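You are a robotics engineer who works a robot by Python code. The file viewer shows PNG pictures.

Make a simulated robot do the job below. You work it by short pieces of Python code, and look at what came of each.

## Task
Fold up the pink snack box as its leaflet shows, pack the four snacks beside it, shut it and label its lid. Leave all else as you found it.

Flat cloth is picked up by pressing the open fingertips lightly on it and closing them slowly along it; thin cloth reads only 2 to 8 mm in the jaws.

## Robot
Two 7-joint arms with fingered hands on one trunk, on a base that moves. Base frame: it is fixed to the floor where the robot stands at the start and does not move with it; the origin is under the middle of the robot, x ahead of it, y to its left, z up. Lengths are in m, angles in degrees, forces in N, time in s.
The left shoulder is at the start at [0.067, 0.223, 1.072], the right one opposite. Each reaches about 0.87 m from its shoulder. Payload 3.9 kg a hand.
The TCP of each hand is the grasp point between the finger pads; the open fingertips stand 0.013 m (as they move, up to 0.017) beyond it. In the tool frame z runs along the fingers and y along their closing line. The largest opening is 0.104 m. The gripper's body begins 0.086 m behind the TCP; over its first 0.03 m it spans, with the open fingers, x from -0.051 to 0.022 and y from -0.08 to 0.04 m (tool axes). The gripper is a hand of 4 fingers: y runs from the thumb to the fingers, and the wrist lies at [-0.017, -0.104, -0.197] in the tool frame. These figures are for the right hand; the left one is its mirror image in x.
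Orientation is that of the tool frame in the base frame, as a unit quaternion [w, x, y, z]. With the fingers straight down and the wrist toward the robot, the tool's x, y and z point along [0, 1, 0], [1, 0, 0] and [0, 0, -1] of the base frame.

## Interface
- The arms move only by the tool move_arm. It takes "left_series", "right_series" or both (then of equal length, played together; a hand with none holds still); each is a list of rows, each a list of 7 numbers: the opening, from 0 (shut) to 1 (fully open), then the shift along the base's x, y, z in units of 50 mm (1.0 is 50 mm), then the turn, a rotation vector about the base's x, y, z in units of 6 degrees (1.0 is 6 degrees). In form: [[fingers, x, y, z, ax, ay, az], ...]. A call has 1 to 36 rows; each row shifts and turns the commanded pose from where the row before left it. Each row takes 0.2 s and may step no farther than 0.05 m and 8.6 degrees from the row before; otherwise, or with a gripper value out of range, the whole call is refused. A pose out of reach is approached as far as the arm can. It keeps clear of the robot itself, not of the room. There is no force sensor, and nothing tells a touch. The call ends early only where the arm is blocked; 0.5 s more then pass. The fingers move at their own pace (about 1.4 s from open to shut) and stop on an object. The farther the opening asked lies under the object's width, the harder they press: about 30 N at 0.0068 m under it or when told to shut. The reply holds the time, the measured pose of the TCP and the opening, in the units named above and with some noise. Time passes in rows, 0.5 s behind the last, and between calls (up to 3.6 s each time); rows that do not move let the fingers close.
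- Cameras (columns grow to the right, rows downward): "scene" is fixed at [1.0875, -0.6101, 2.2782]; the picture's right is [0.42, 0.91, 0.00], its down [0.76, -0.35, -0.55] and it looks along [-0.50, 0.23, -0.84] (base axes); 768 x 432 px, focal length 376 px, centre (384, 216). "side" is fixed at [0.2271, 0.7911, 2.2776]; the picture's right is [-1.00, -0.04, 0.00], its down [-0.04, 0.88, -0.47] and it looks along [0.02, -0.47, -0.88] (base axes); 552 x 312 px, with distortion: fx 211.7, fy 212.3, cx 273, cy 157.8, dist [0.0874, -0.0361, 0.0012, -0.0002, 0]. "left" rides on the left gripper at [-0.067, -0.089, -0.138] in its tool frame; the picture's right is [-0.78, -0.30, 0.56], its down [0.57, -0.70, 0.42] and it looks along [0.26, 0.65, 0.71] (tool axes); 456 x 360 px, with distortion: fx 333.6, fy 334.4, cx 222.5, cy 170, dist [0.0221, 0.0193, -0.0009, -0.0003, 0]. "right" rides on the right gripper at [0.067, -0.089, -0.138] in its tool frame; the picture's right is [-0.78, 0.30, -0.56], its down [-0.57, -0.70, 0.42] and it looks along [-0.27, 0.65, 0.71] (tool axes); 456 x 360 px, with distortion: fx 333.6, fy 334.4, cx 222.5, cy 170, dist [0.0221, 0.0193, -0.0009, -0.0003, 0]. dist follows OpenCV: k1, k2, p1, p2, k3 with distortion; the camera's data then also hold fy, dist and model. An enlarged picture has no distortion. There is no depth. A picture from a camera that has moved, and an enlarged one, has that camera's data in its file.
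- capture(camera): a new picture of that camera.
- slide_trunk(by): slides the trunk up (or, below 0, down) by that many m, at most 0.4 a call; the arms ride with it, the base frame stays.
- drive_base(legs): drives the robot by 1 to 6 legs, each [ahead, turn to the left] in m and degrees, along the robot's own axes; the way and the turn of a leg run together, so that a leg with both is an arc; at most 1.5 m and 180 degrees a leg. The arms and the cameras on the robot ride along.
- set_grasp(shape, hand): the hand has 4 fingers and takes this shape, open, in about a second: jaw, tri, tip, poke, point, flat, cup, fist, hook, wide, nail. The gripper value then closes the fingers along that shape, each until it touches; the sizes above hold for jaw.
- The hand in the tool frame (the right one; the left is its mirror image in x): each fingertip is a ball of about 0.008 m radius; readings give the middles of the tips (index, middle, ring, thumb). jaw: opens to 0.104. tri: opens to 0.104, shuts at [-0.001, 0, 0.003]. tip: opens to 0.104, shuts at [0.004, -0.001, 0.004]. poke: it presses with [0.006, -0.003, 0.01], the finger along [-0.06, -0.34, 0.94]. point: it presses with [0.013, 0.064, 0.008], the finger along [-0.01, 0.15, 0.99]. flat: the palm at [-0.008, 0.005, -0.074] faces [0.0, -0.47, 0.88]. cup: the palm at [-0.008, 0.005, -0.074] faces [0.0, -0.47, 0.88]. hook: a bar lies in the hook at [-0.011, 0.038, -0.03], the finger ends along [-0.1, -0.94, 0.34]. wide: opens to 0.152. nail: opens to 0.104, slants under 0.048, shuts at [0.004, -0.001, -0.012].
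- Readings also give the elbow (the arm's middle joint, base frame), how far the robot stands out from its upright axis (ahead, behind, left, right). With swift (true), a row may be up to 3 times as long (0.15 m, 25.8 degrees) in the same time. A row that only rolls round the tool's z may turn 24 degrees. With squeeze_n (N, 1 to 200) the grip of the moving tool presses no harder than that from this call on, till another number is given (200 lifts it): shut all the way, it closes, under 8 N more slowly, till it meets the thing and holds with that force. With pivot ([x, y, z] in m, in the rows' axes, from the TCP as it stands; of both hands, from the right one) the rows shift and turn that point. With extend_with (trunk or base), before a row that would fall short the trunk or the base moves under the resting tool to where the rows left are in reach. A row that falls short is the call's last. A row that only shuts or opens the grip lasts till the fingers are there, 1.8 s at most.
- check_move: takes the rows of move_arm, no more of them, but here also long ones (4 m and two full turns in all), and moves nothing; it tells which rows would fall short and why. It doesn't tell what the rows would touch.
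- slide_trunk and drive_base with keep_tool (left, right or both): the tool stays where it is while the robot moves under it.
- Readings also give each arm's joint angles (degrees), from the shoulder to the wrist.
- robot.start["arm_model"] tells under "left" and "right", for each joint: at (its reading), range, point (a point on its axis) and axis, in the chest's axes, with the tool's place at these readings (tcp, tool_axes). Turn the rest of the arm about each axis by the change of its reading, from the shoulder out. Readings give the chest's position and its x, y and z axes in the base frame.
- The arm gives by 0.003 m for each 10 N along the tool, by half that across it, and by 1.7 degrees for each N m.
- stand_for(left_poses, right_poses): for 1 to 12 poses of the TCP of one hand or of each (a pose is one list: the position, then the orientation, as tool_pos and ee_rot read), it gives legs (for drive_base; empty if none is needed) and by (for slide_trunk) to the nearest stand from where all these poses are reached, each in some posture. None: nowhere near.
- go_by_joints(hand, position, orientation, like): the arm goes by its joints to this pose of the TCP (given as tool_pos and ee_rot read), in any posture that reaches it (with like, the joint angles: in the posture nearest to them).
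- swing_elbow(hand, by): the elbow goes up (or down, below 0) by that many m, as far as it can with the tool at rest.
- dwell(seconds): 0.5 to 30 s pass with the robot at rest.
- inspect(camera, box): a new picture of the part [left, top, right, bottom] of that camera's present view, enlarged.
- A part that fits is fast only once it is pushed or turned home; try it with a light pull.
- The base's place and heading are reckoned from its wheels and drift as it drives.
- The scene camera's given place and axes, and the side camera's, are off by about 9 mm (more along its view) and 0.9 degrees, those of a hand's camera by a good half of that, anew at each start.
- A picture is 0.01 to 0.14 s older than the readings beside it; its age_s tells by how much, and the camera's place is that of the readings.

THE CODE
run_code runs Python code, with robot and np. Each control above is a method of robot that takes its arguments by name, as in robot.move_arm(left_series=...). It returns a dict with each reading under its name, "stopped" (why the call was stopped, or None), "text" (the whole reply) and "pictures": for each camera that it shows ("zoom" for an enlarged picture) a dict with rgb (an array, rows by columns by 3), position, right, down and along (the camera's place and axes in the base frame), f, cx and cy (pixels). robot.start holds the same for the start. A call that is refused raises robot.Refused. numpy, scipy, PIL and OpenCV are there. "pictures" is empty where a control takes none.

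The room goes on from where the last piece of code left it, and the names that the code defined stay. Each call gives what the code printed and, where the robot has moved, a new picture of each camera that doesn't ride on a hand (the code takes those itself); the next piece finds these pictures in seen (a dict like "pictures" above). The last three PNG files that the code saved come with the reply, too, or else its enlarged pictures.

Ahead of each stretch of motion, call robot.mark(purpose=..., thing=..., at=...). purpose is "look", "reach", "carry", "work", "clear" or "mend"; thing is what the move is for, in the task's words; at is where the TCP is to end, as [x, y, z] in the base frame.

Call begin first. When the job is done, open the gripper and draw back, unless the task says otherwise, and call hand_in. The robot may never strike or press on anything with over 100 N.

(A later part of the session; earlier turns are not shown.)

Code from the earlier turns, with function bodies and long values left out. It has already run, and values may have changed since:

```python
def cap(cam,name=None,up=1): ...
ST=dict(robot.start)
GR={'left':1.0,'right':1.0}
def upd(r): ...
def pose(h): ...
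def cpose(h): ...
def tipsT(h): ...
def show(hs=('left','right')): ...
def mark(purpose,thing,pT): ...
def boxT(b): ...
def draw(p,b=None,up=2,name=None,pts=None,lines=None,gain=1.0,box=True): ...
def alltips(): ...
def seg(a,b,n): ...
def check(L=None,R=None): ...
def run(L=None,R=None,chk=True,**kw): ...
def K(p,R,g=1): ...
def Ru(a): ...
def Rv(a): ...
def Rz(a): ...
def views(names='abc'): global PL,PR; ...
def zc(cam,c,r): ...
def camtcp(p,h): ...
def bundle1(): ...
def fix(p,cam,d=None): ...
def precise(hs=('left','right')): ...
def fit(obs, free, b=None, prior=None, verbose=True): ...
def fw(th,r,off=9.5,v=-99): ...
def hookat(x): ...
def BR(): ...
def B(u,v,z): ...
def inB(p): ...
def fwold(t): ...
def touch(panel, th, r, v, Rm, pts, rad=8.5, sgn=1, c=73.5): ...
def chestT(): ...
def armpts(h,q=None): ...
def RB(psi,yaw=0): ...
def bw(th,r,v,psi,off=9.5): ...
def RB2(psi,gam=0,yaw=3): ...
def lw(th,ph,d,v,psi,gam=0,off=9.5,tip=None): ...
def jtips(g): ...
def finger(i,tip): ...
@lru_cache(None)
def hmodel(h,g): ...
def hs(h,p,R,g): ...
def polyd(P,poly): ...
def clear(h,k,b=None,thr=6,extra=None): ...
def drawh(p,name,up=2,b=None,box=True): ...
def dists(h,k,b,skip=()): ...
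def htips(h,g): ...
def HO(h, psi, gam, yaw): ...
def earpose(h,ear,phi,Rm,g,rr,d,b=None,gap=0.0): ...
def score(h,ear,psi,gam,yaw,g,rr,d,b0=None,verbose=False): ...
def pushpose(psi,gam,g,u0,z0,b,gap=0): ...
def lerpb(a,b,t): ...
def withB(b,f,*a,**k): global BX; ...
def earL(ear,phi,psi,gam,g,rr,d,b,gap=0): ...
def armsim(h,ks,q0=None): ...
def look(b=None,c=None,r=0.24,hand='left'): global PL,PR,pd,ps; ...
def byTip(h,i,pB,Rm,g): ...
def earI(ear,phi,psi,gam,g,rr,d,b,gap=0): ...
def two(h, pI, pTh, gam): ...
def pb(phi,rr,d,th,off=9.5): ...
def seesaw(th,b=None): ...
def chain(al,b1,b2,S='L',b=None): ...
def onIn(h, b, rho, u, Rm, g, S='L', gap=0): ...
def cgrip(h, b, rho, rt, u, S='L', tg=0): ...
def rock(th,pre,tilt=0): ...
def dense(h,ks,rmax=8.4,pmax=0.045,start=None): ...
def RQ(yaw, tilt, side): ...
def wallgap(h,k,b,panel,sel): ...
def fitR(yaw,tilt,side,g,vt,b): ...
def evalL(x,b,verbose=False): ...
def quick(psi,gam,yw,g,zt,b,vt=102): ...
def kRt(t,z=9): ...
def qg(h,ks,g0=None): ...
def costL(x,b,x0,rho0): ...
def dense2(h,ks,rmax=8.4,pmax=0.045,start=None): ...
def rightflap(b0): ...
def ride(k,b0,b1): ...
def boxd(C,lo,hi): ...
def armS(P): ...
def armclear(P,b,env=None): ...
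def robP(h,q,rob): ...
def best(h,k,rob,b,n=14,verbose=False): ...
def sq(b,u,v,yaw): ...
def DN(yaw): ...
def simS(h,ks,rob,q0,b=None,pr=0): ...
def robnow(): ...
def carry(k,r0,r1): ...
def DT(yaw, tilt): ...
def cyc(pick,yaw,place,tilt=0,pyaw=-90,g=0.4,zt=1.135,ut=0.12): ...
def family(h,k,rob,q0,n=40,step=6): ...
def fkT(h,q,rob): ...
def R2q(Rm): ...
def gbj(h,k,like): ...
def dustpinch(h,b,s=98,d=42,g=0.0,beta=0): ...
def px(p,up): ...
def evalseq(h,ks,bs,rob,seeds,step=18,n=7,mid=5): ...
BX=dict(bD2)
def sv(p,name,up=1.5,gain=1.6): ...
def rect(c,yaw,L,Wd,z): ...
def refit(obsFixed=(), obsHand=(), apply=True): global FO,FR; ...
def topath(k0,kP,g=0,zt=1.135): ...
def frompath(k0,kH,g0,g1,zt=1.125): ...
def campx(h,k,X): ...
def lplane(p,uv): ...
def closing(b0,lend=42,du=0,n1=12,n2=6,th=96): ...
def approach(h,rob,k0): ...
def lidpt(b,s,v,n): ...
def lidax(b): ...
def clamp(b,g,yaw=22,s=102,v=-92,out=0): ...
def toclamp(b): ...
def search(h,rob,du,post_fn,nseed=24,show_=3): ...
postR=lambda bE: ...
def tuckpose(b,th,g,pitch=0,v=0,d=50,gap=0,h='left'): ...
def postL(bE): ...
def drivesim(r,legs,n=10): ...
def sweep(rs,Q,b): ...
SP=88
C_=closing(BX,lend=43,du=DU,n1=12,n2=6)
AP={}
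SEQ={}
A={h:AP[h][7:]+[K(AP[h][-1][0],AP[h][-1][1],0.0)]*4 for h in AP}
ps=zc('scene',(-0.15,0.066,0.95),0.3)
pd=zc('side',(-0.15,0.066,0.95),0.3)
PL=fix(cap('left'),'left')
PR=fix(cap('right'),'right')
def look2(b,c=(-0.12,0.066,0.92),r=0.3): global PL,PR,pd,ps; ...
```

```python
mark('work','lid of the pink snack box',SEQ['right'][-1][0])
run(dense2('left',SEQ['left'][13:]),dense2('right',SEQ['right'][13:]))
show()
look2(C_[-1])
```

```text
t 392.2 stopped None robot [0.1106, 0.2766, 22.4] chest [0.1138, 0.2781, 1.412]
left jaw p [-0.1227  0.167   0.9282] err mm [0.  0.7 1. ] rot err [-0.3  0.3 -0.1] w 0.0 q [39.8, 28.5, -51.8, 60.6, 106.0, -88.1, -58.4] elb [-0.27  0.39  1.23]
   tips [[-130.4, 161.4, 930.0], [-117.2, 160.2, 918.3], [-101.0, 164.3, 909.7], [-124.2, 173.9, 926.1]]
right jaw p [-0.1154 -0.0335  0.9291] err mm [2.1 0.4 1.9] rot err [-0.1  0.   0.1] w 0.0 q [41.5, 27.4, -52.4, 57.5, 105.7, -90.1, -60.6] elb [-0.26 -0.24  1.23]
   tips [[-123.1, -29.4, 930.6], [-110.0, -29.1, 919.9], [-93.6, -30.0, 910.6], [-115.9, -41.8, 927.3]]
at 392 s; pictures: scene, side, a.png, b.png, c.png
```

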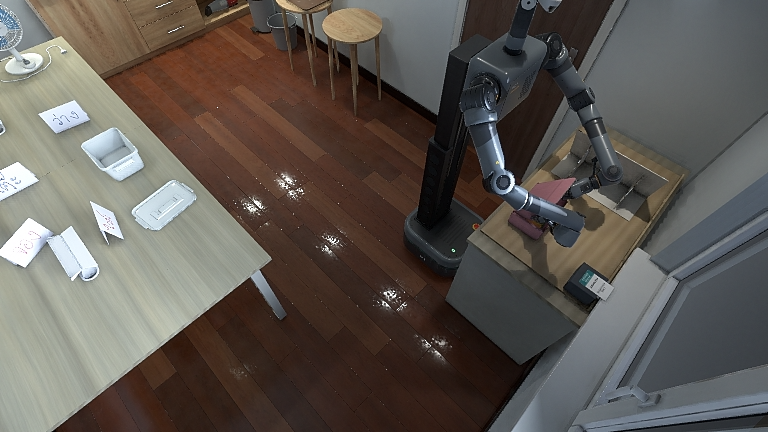

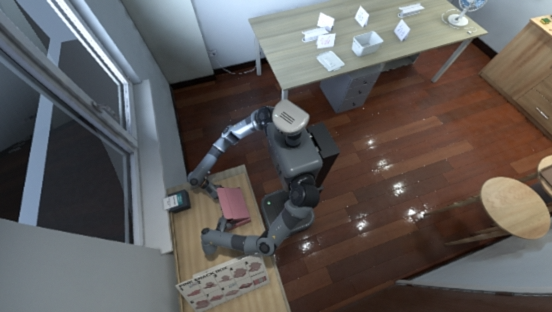

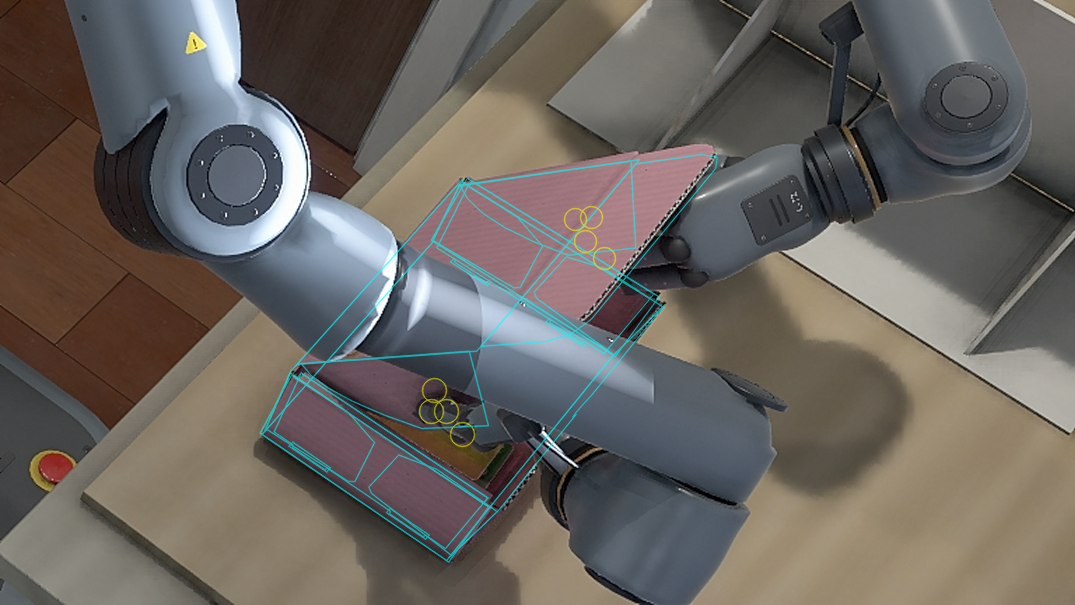

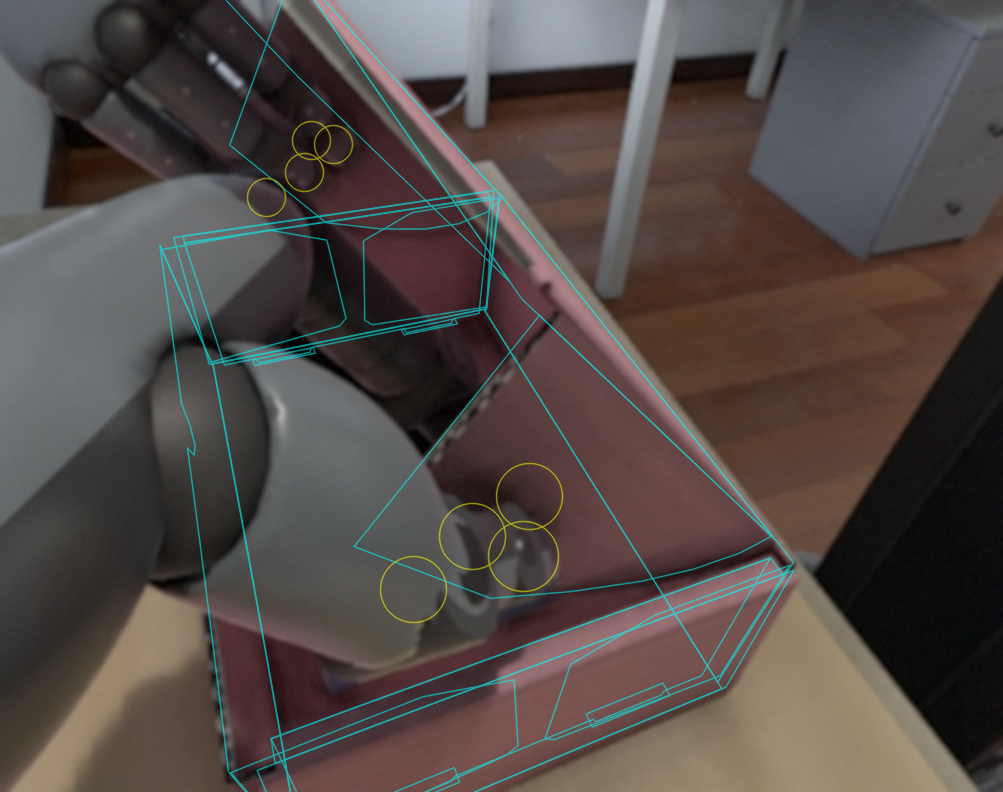

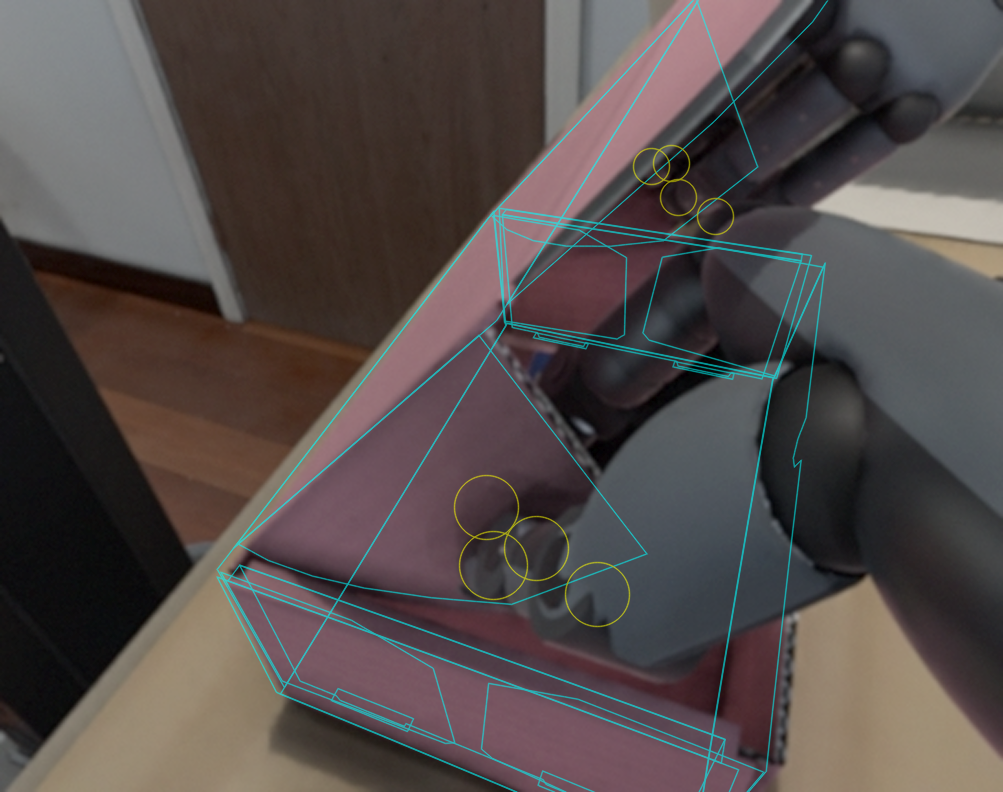

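```python
bE=dict(C_[-1])
ps=zc('scene',(-0.13,0.066,0.92),0.22);pd=zc('side',(-0.13,0.066,0.92),0.22)
draw(ps,bE,name='a.png',up=1.7,gain=1.2);draw(pd,bE,name='b.png',up=2.3,gain=1.3);sv(pd,'c.png',2.3,1.3)
```

```text
at 392 s; pictures: a.png, b.png, c.png
```

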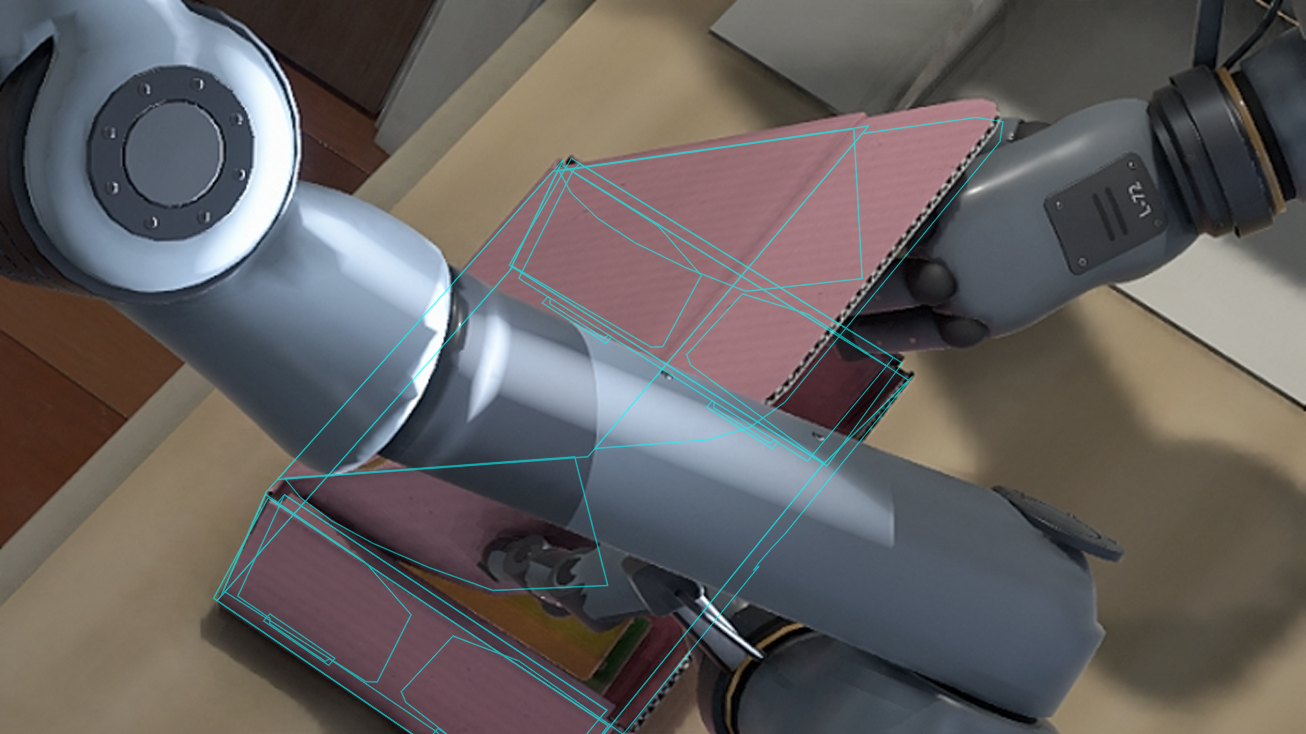

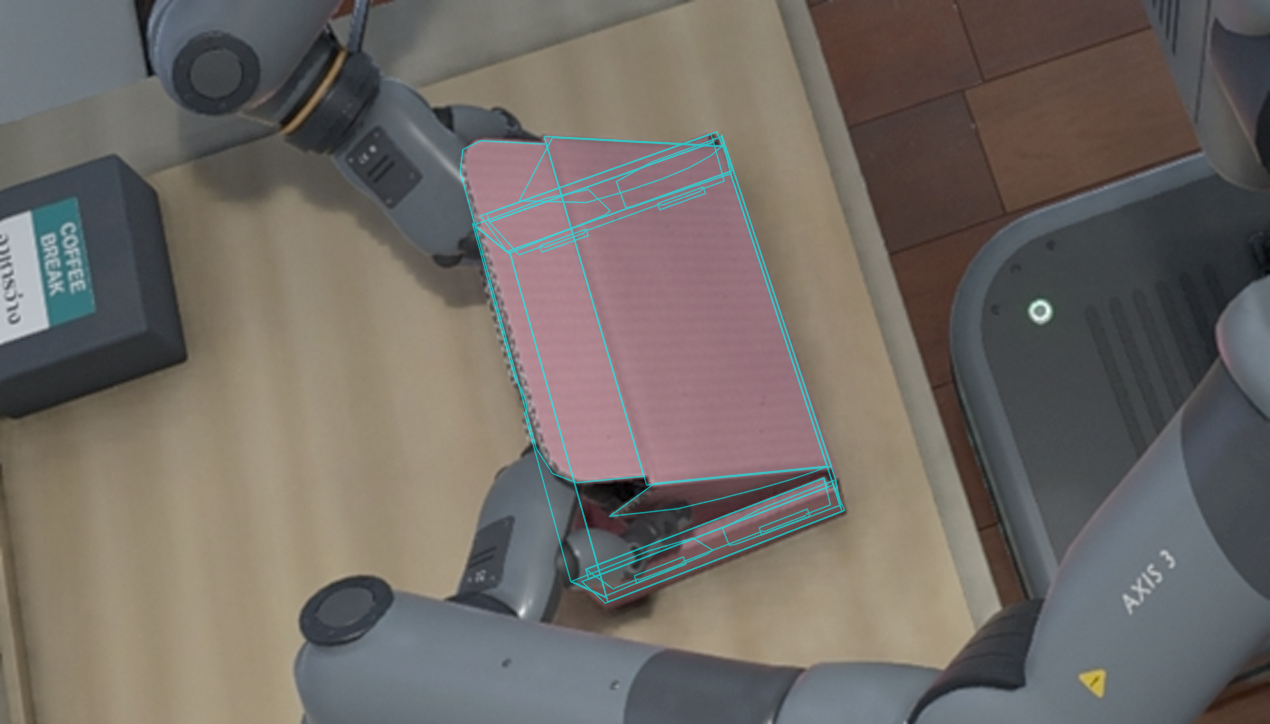

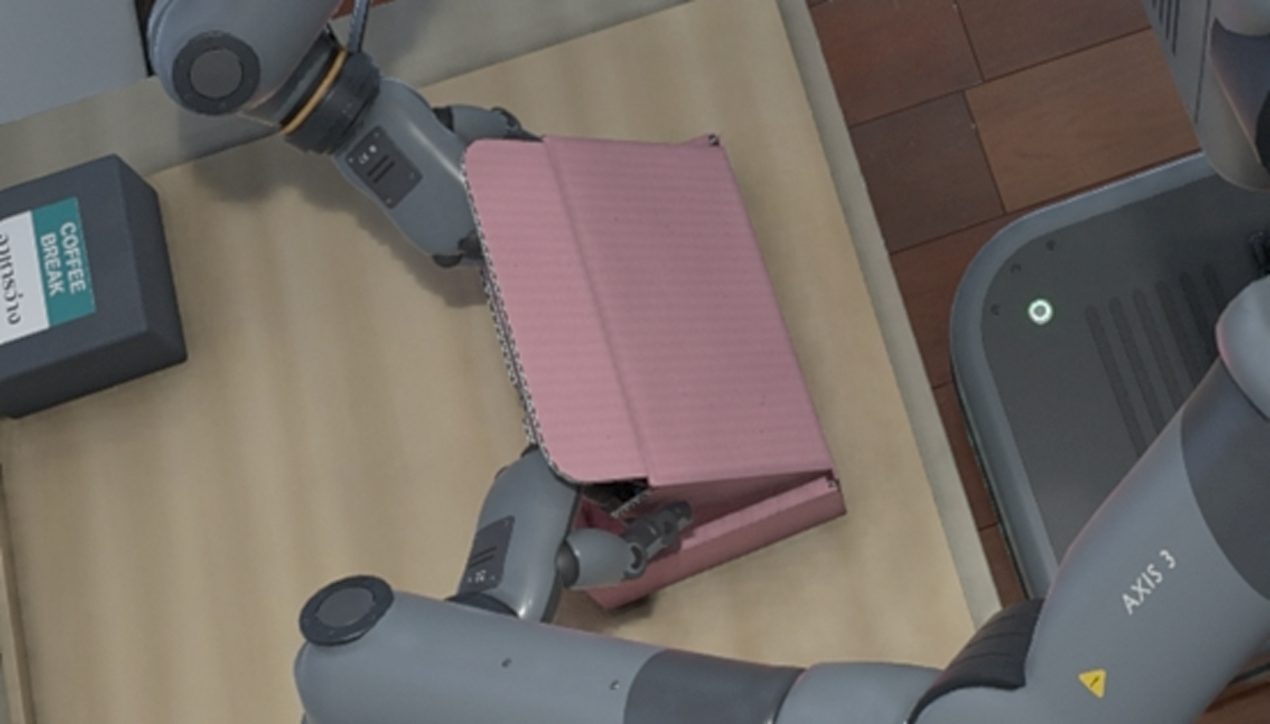

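```python
obs=[(ps,'lid',(-291,105,-1),(863,113),1.7),(pd,'lid',(-291,-105,-1),(543,137),2.3),(pd,'lid',(-291,105,-1),(648,484),2.3),(pd,'lid',(-146.7,105,-1),(829,470),2.3),(pd,'lid',(-146.7,-105,-1),(721,146),2.3),
(pd,'base',(-75,116.5,0),(846,513),2.3),(pd,'base',(75,116.5,0),(608,609),2.3),(ps,'base',(-75,-116.5,0),(215,600),1.7),(ps,'front',(146.5,113,0),(913,377),1.7),(ps,'lid',(-146.7,-105,-1),(281,478),1.7),(ps,'lid',(-146.7,105,-1),(573,163),1.7)]
b1=fit(obs,['u','v','yaw','back','lid'],bE,prior={'back':2})
print(180-b1['back']-b1['lid'],180-bE['back']-bE['lid'])
draw(ps,b1,name='a.png',up=1.7,gain=1.2);draw(PL,b1,name='b.png',up=2.2,gain=1.3);draw(PR,b1,name='c.png',up=2.2,gain=1.3)
```

```text
{'u': np.float64(-131.1), 'v': np.float64(67.7), 'yaw': np.float64(1.6), 'back': np.float64(89.1), 'lid': np.float64(38.9)} res mm [2.5 1.6 0.9 0.4 1.8 0.8 1.4 0.9 1.4 1.6 5.8]
51.95811049549159 50.0
@lru_cache(None)
at 392 s; pictures: a.png, b.png, c.png
```

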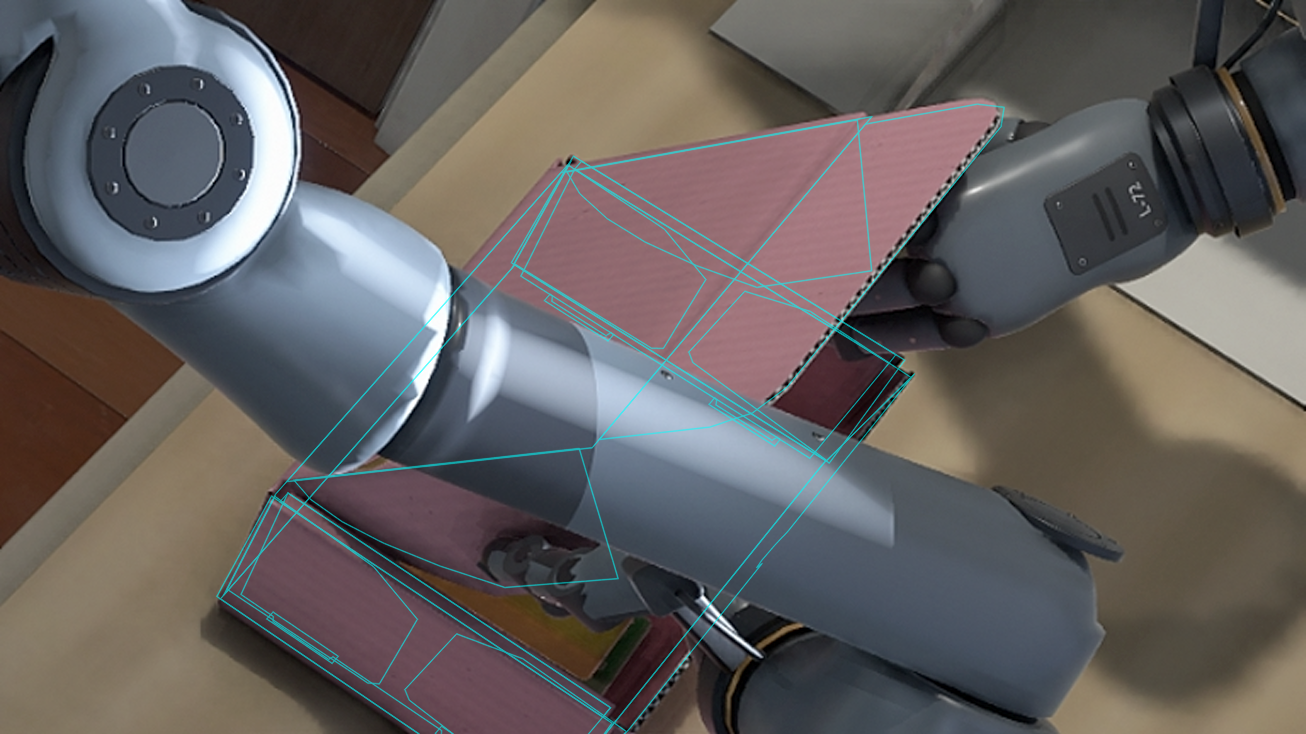

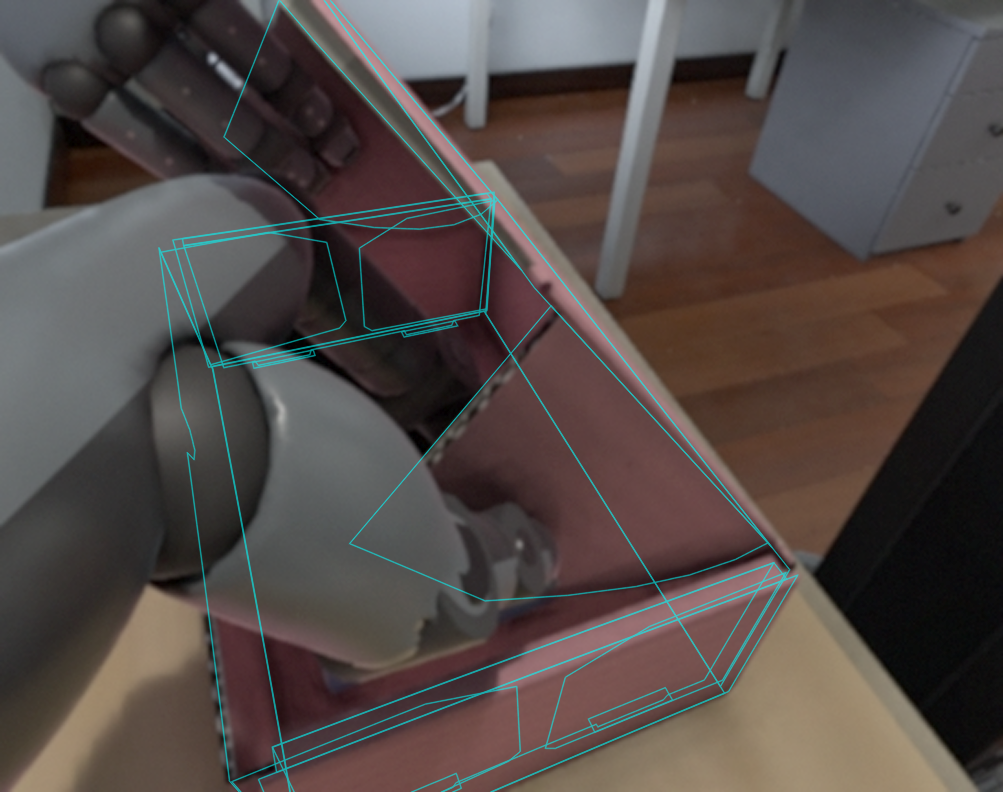

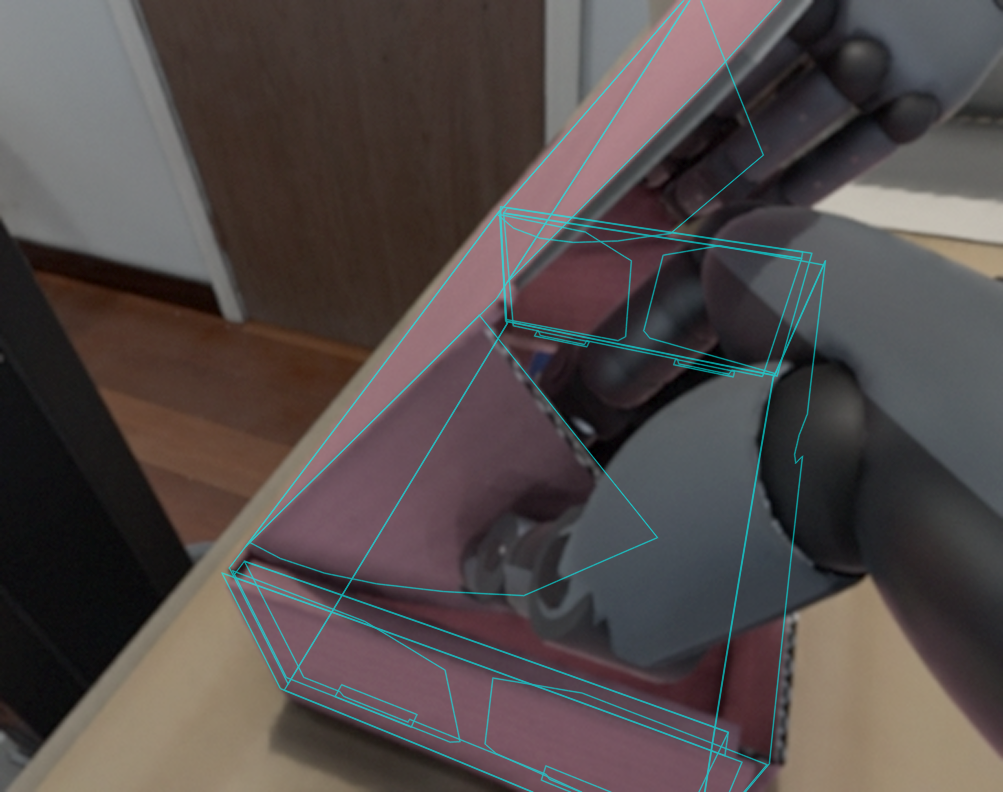

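```python
bE=dict(C_[-1],lid=46.5)
rob=robnow()
for h in('left','right'):
    k=dustpinch(h,bE,s=SP); print(h,clear(h,k,bE,thr=10)); simS(h,[k],rob,ST[h+'_joint angles'],bE,pr=1)
bA=dict(bE,lid=45.5,dustR=87,v=bE['v']+0.001)   # actual
pr=postR(bE)
o=simS('right',[dustpinch('right',bE,s=SP)]+pr,rob,ST['right_joint angles'],bE,pr=2)
for i,k in enumerate(pr): print(i,np.round(inB(k[0])+[30,0,0]),round(k[2],2),clear('right',k,bA,thr=5,extra=dustpinch('left',bE,s=SP)))
```

```text
left ['tuck/idx0 10', 'dustL/idxtip -1']
0 [-0.12  0.17  0.92] [ 42  24 -52  51 107 -91 -61] e0.000 m23 46 leaf/fore [-0.26  0.36  1.23]
right ['tuck/idx0 10', 'dustR/midtip -1']
0 [-0.12 -0.03  0.92] [ 44  23 -53  47 106 -94 -64] e0.000 m21 94 tuck/fore [-0.25 -0.21  1.23]
0 [-0.12 -0.03  0.92] [ 44  23 -53  47 106 -94 -64] e0.000 m21 94 tuck/fore [-0.25 -0.21  1.23]
2 [-0.08 -0.04  0.96] [ 51  19 -51  36 107 -98 -66] e0.000 m16 125 tuck/fore [-0.22 -0.19  1.26]
4 [-0.07 -0.07  0.96] [ 51  21 -48  29 110 -99 -60] e0.000 m15 152 printer/fore [-0.22 -0.2   1.26]
6 [-0.07 -0.1   0.96] [ 48  26 -46  31 114 -97 -51] e0.000 m17 163 printer/fore [-0.23 -0.23  1.26]
8 [-0.08 -0.1   0.96] [ 40  34 -45  45 119 -89 -35] e0.000 m25 180 printer/fore [-0.26 -0.27  1.24]
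10 [-0.08 -0.1   0.96] [ 33  41 -45  58 122 -79 -20] e0.000 m36 200 cab/fore [-0.3  -0.31  1.24]
12 [-0.09 -0.1   0.96] [ 27  48 -45  70 124 -67  -5] e0.000 m39 202 cab/fore [-0.33 -0.34  1.24]
14 [-0.09 -0.1   0.95] [ 22  54 -47  81 124 -54  10] e0.000 m39 206 cab/fore [-0.36 -0.37  1.25]
16 [-0.1  -0.09  0.95] [ 19  61 -51  92 122 -40  28] e0.000 m42 212 lid/fore [-0.38 -0.39  1.27]
18 [-0.11 -0.06  0.94] [ 21  63 -59 100 114 -28  44] e0.000 m44 178 lid/fore [-0.37 -0.39  1.28]
19 [-0.12 -0.03  0.93] [ 23  61 -64 102 109 -23  49] e0.000 m42 149 lid/fore [-0.37 -0.39  1.27]
0 [ 35. -99. 127.] 0.3 []
1 [  50. -103.  142.] 0.3 []
2 [  56. -116.  147.] 0.3 []
3 [  56. -134.  147.] 0.3 []
4 [  56. -151.  147.] 0.3 []
5 [  55. -164.  147.] 0.3 []
6 [  53. -168.  146.] 0.3 []
7 [  50. -167.  145.] 0.3 []
8 [  48. -166.  144.] 0.3 []
9 [  45. -165.  143.] 0.3 []
10 [  43. -164.  142.] 0.3 []
11 [  40. -163.  142.] 0.3 []
12 [  37. -162.  141.] 0.3 []
13 [  35. -161.  140.] 0.3 []
14 [  32. -160.  139.] 0.3 []
15 [  30. -159.  138.] 0.3 []
16 [  27. -158.  137.] 0.3 []
17 [  19. -128.  128.] 0.8 []
18 [ 10. -98. 120.] 0.8 ['efR/ringtip -9', 'sideR/mid2 -7', 'topR/mid2 -8', 'inR/ringtip -6']
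at 392 s; pictures: none, as the robot has not moved
```

```python
kL=dustpinch('left',bE,s=SP);kR=dustpinch('right',bE,s=SP)
mark('work','lid of the pink snack box',kR[0])
run([kL],[kR])
mark('reach','lid of the pink snack box',clamp(bE,.8)[0])
tc=toclamp(bE)
ok=run(None,[K(kR[0],kR[1],0.3)]*2+tc)
show()
look2(bA)
```

```text
t 398.3 stopped None robot [0.1107, 0.2766, 22.4] chest [0.1133, 0.2774, 1.4126]
left jaw p [-0.1209  0.1669  0.9245] err mm [-0.5  0.5  2.8] rot err [ 0.1 -0.2  0.2] w 0.0 q [42.3, 24.3, -51.8, 51.4, 106.5, -91.2, -60.2] elb [-0.25  0.36  1.23]
   tips [[-128.4, 161.3, 926.7], [-115.9, 160.2, 914.3], [-100.2, 164.4, 904.9], [-122.5, 173.8, 922.5]]
right jaw p [-0.0995 -0.0926  0.9508] err mm [ 0.6 -0.   0. ] rot err [0.3 0.  0.2] w 0.0318 q [20.6, 64.9, -56.0, 97.0, 120.8, -32.6, 37.7] elb [-0.38 -0.4   1.29]
   tips [[-77.7, -84.5, 939.5], [-90.0, -91.5, 925.2], [-101.9, -103.9, 912.7], [-117.2, -90.6, 967.1]]
at 398 s; pictures: scene, side, a.png, b.png, c.png
```

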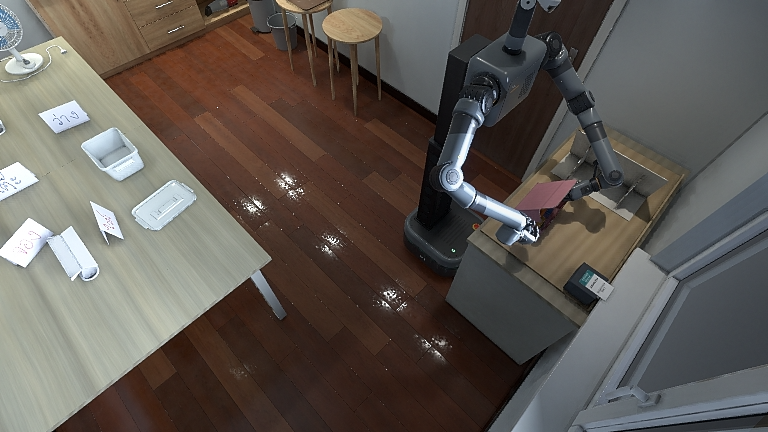

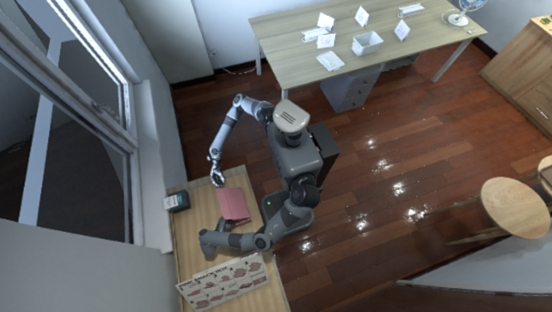

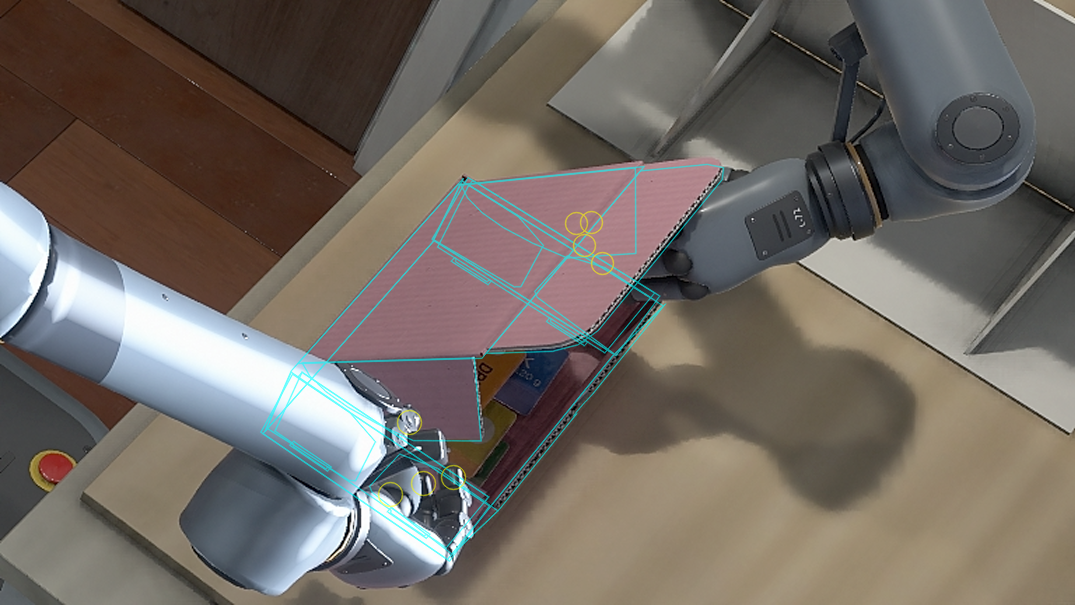

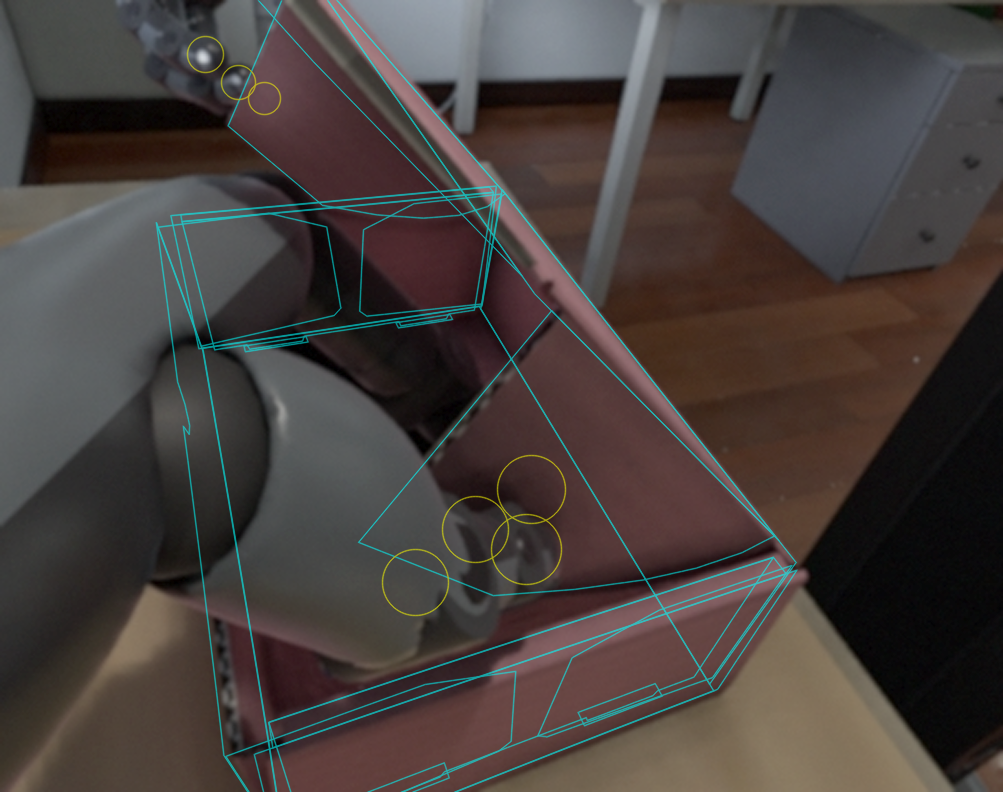

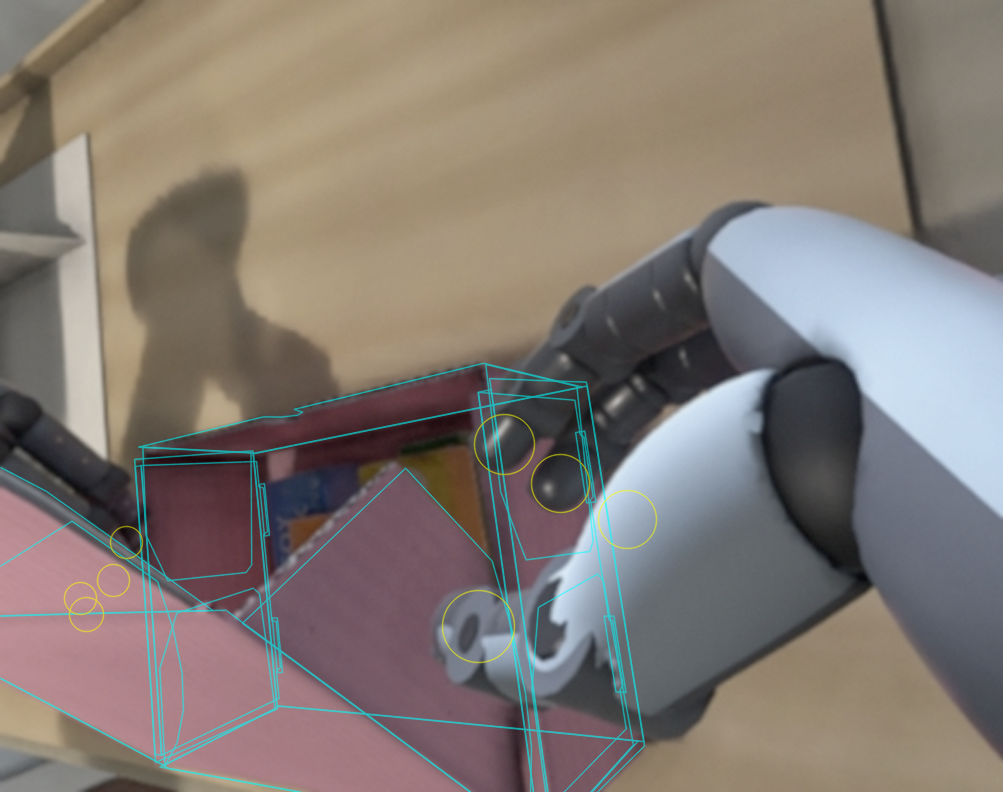

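```python
upd(robot.set_grasp(shape='tip',hand='right'));GR['right']=1
show()
print(ST['right_fingertips'])
p,Rm=pose('right');print(np.round((np.array(tipsT('right'))-p)@Rm*1000))
print(np.round([inB(t)+[30,0,0] for t in tipsT('right')]))
look2(bA)
```

```text
t 399.2 stopped None robot [0.1107, 0.2766, 22.4] chest [0.1133, 0.2772, 1.4126]
left jaw p [-0.1208  0.167   0.9245] err mm [-0.5  0.6  2.8] rot err [ 0.1 -0.2  0.2] w 0.0 q [42.3, 24.4, -51.8, 51.4, 106.5, -91.2, -60.3] elb [-0.25  0.36  1.23]
   tips [[-128.4, 161.3, 926.7], [-115.9, 160.3, 914.3], [-100.2, 164.5, 904.9], [-122.5, 173.9, 922.5]]
right tip p [-0.0995 -0.0925  0.9508] err mm [0.6 0.1 0. ] rot err [0.3 0.1 0.1] w 0.0971 q [20.6, 64.9, -55.9, 96.9, 120.8, -32.7, 37.6] elb [-0.38 -0.4   1.29]
   tips [[-50.5, -83.6, 917.4], [-97.1, -135.0, 957.3], [-109.2, -151.0, 949.5], [-142.2, -92.8, 991.4]]
[[0.0118, 0.0587, 0.0032], [-0.0107, -0.0037, -0.0416], [-0.0297, -0.0075, -0.0508], [0.0003, -0.0589, 0.001]]
[[ 12.  59.   3.]
 [-11.  -4. -42.]
 [-30.  -8. -51.]
 [  0. -59.   1.]]
[[  77. -151.  104.]
 [  29. -201.  144.]
 [  16. -217.  136.]
 [ -15. -158.  178.]]
at 400 s; pictures: scene, side, a.png, b.png, c.png
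```

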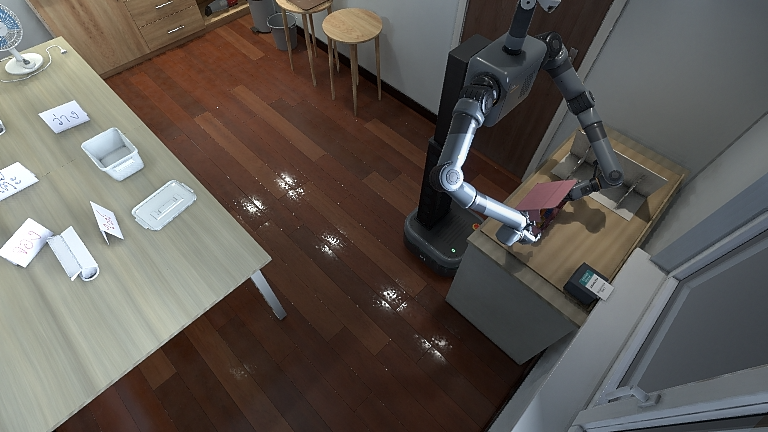

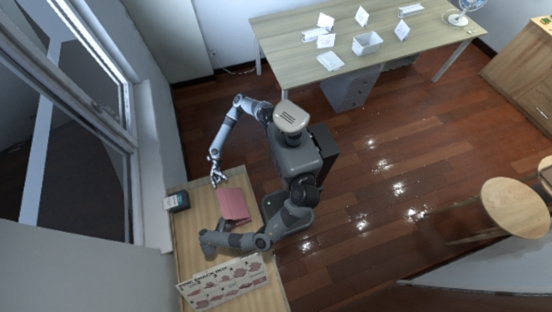

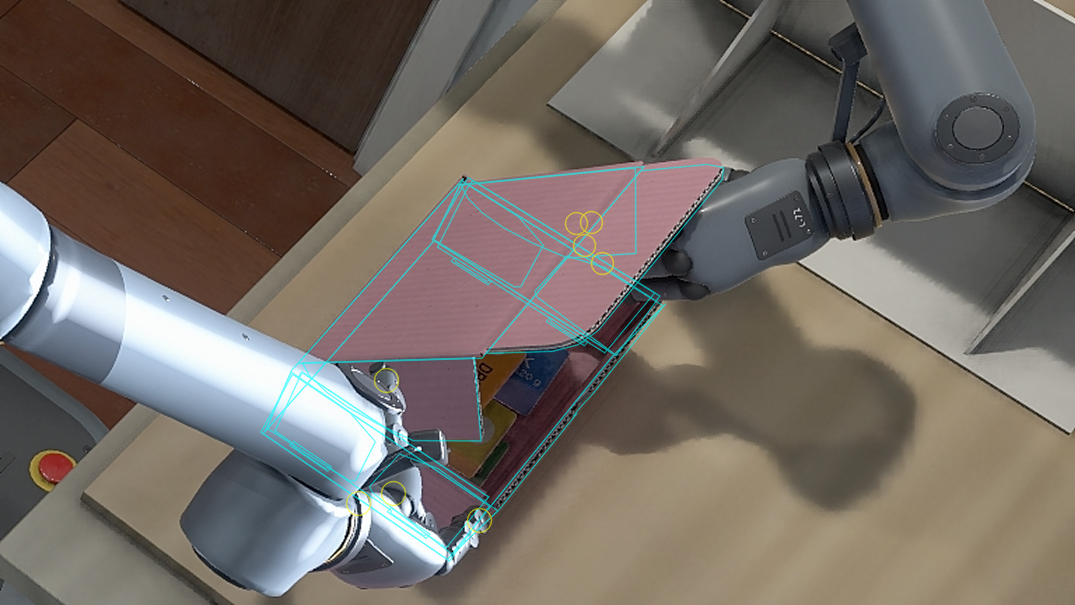

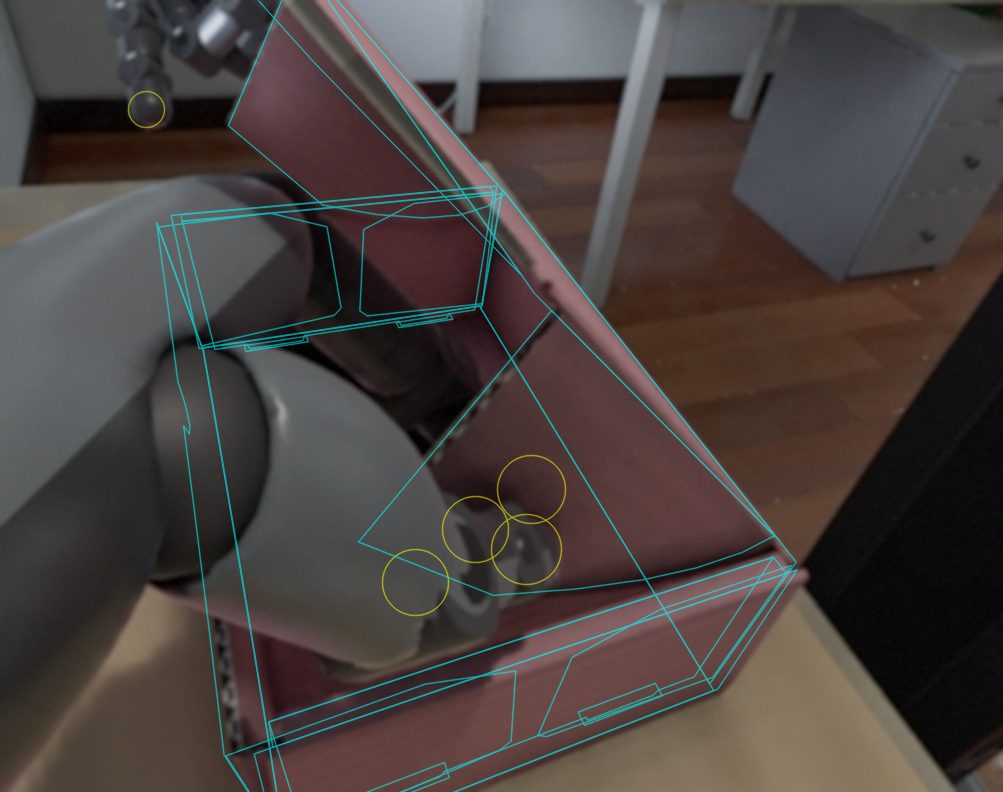

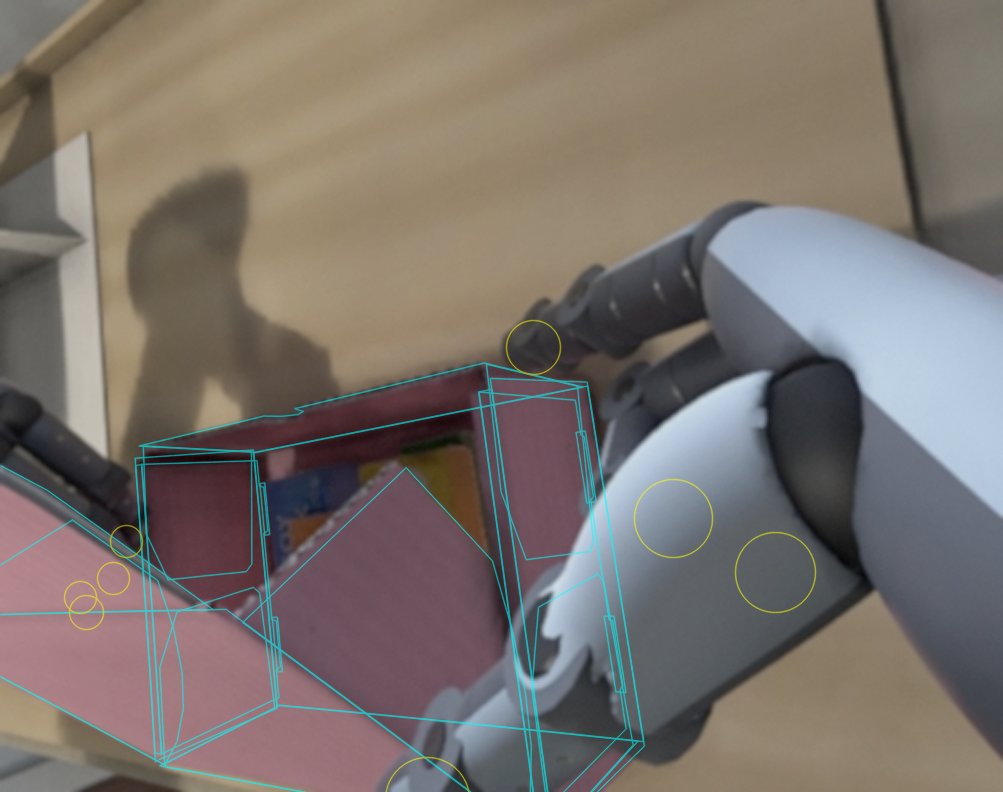

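```python
kc=clamp(bA,0.8,v=-96)
ks=seg((*cpose('right'),0.85),kc,3)
ks=[K(k[0],k[1],g) for k,g in zip(ks,(0.85,0.8,0.8))]
mark('reach','lid of the pink snack box',kc[0])
run(None,ks+[K(kc[0],kc[1],0.5)]*4,squeeze_n=14)
show()
p,Rm=pose('right');print(np.round((np.array(tipsT('right'))-p)@Rm*1000))
def inlid(p,b):
    R_,t=boxT(b)['lid'];x=(np.asarray(p)-t)@R_*1000;return np.round([-x[0]-146.7,x[1],x[2]],1)
print([inlid(t,bA) for t in tipsT('right')])
look2(bA)
```

```text
t 402.5 stopped None robot [0.1107, 0.2766, 22.4] chest [0.1132, 0.2775, 1.4126]
left jaw p [-0.1208  0.167   0.9244] err mm [-0.5  0.6  2.7] rot err [ 0.2 -0.2  0.3] w 0.0 q [42.3, 24.3, -51.8, 51.4, 106.5, -91.1, -60.2] elb [-0.25  0.36  1.23]
   tips [[-128.4, 161.3, 926.6], [-115.1, 159.8, 914.9], [-100.1, 164.6, 904.8], [-122.5, 173.9, 922.4]]
right tip p [-0.1204 -0.0348  0.9343] err mm [-1.2  1.  -0.4] rot err [0.2 0.5 0.6] w 0.0542 q [23.2, 61.5, -64.2, 101.5, 110.9, -23.3, 47.0] elb [-0.37 -0.39  1.28]
   tips [[-91.5, -26.0, 917.7], [-112.6, -90.6, 943.9], [-126.0, -104.3, 934.5], [-149.1, -33.6, 958.8]]
[[ 10.  33.   4.]
 [-11.  -3. -56.]
 [-31.  -6. -62.]
 [ -1. -38.   3.]]
[array([100.4, -93.9,  63.5]), array([ 104.4, -157.9,   29. ]), array([  88.1, -171.3,   25.2]), array([  91.7, -100.1,   -6.8])]
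at 402 s; pictures: scene, side, a.png, b.png, c.png
```

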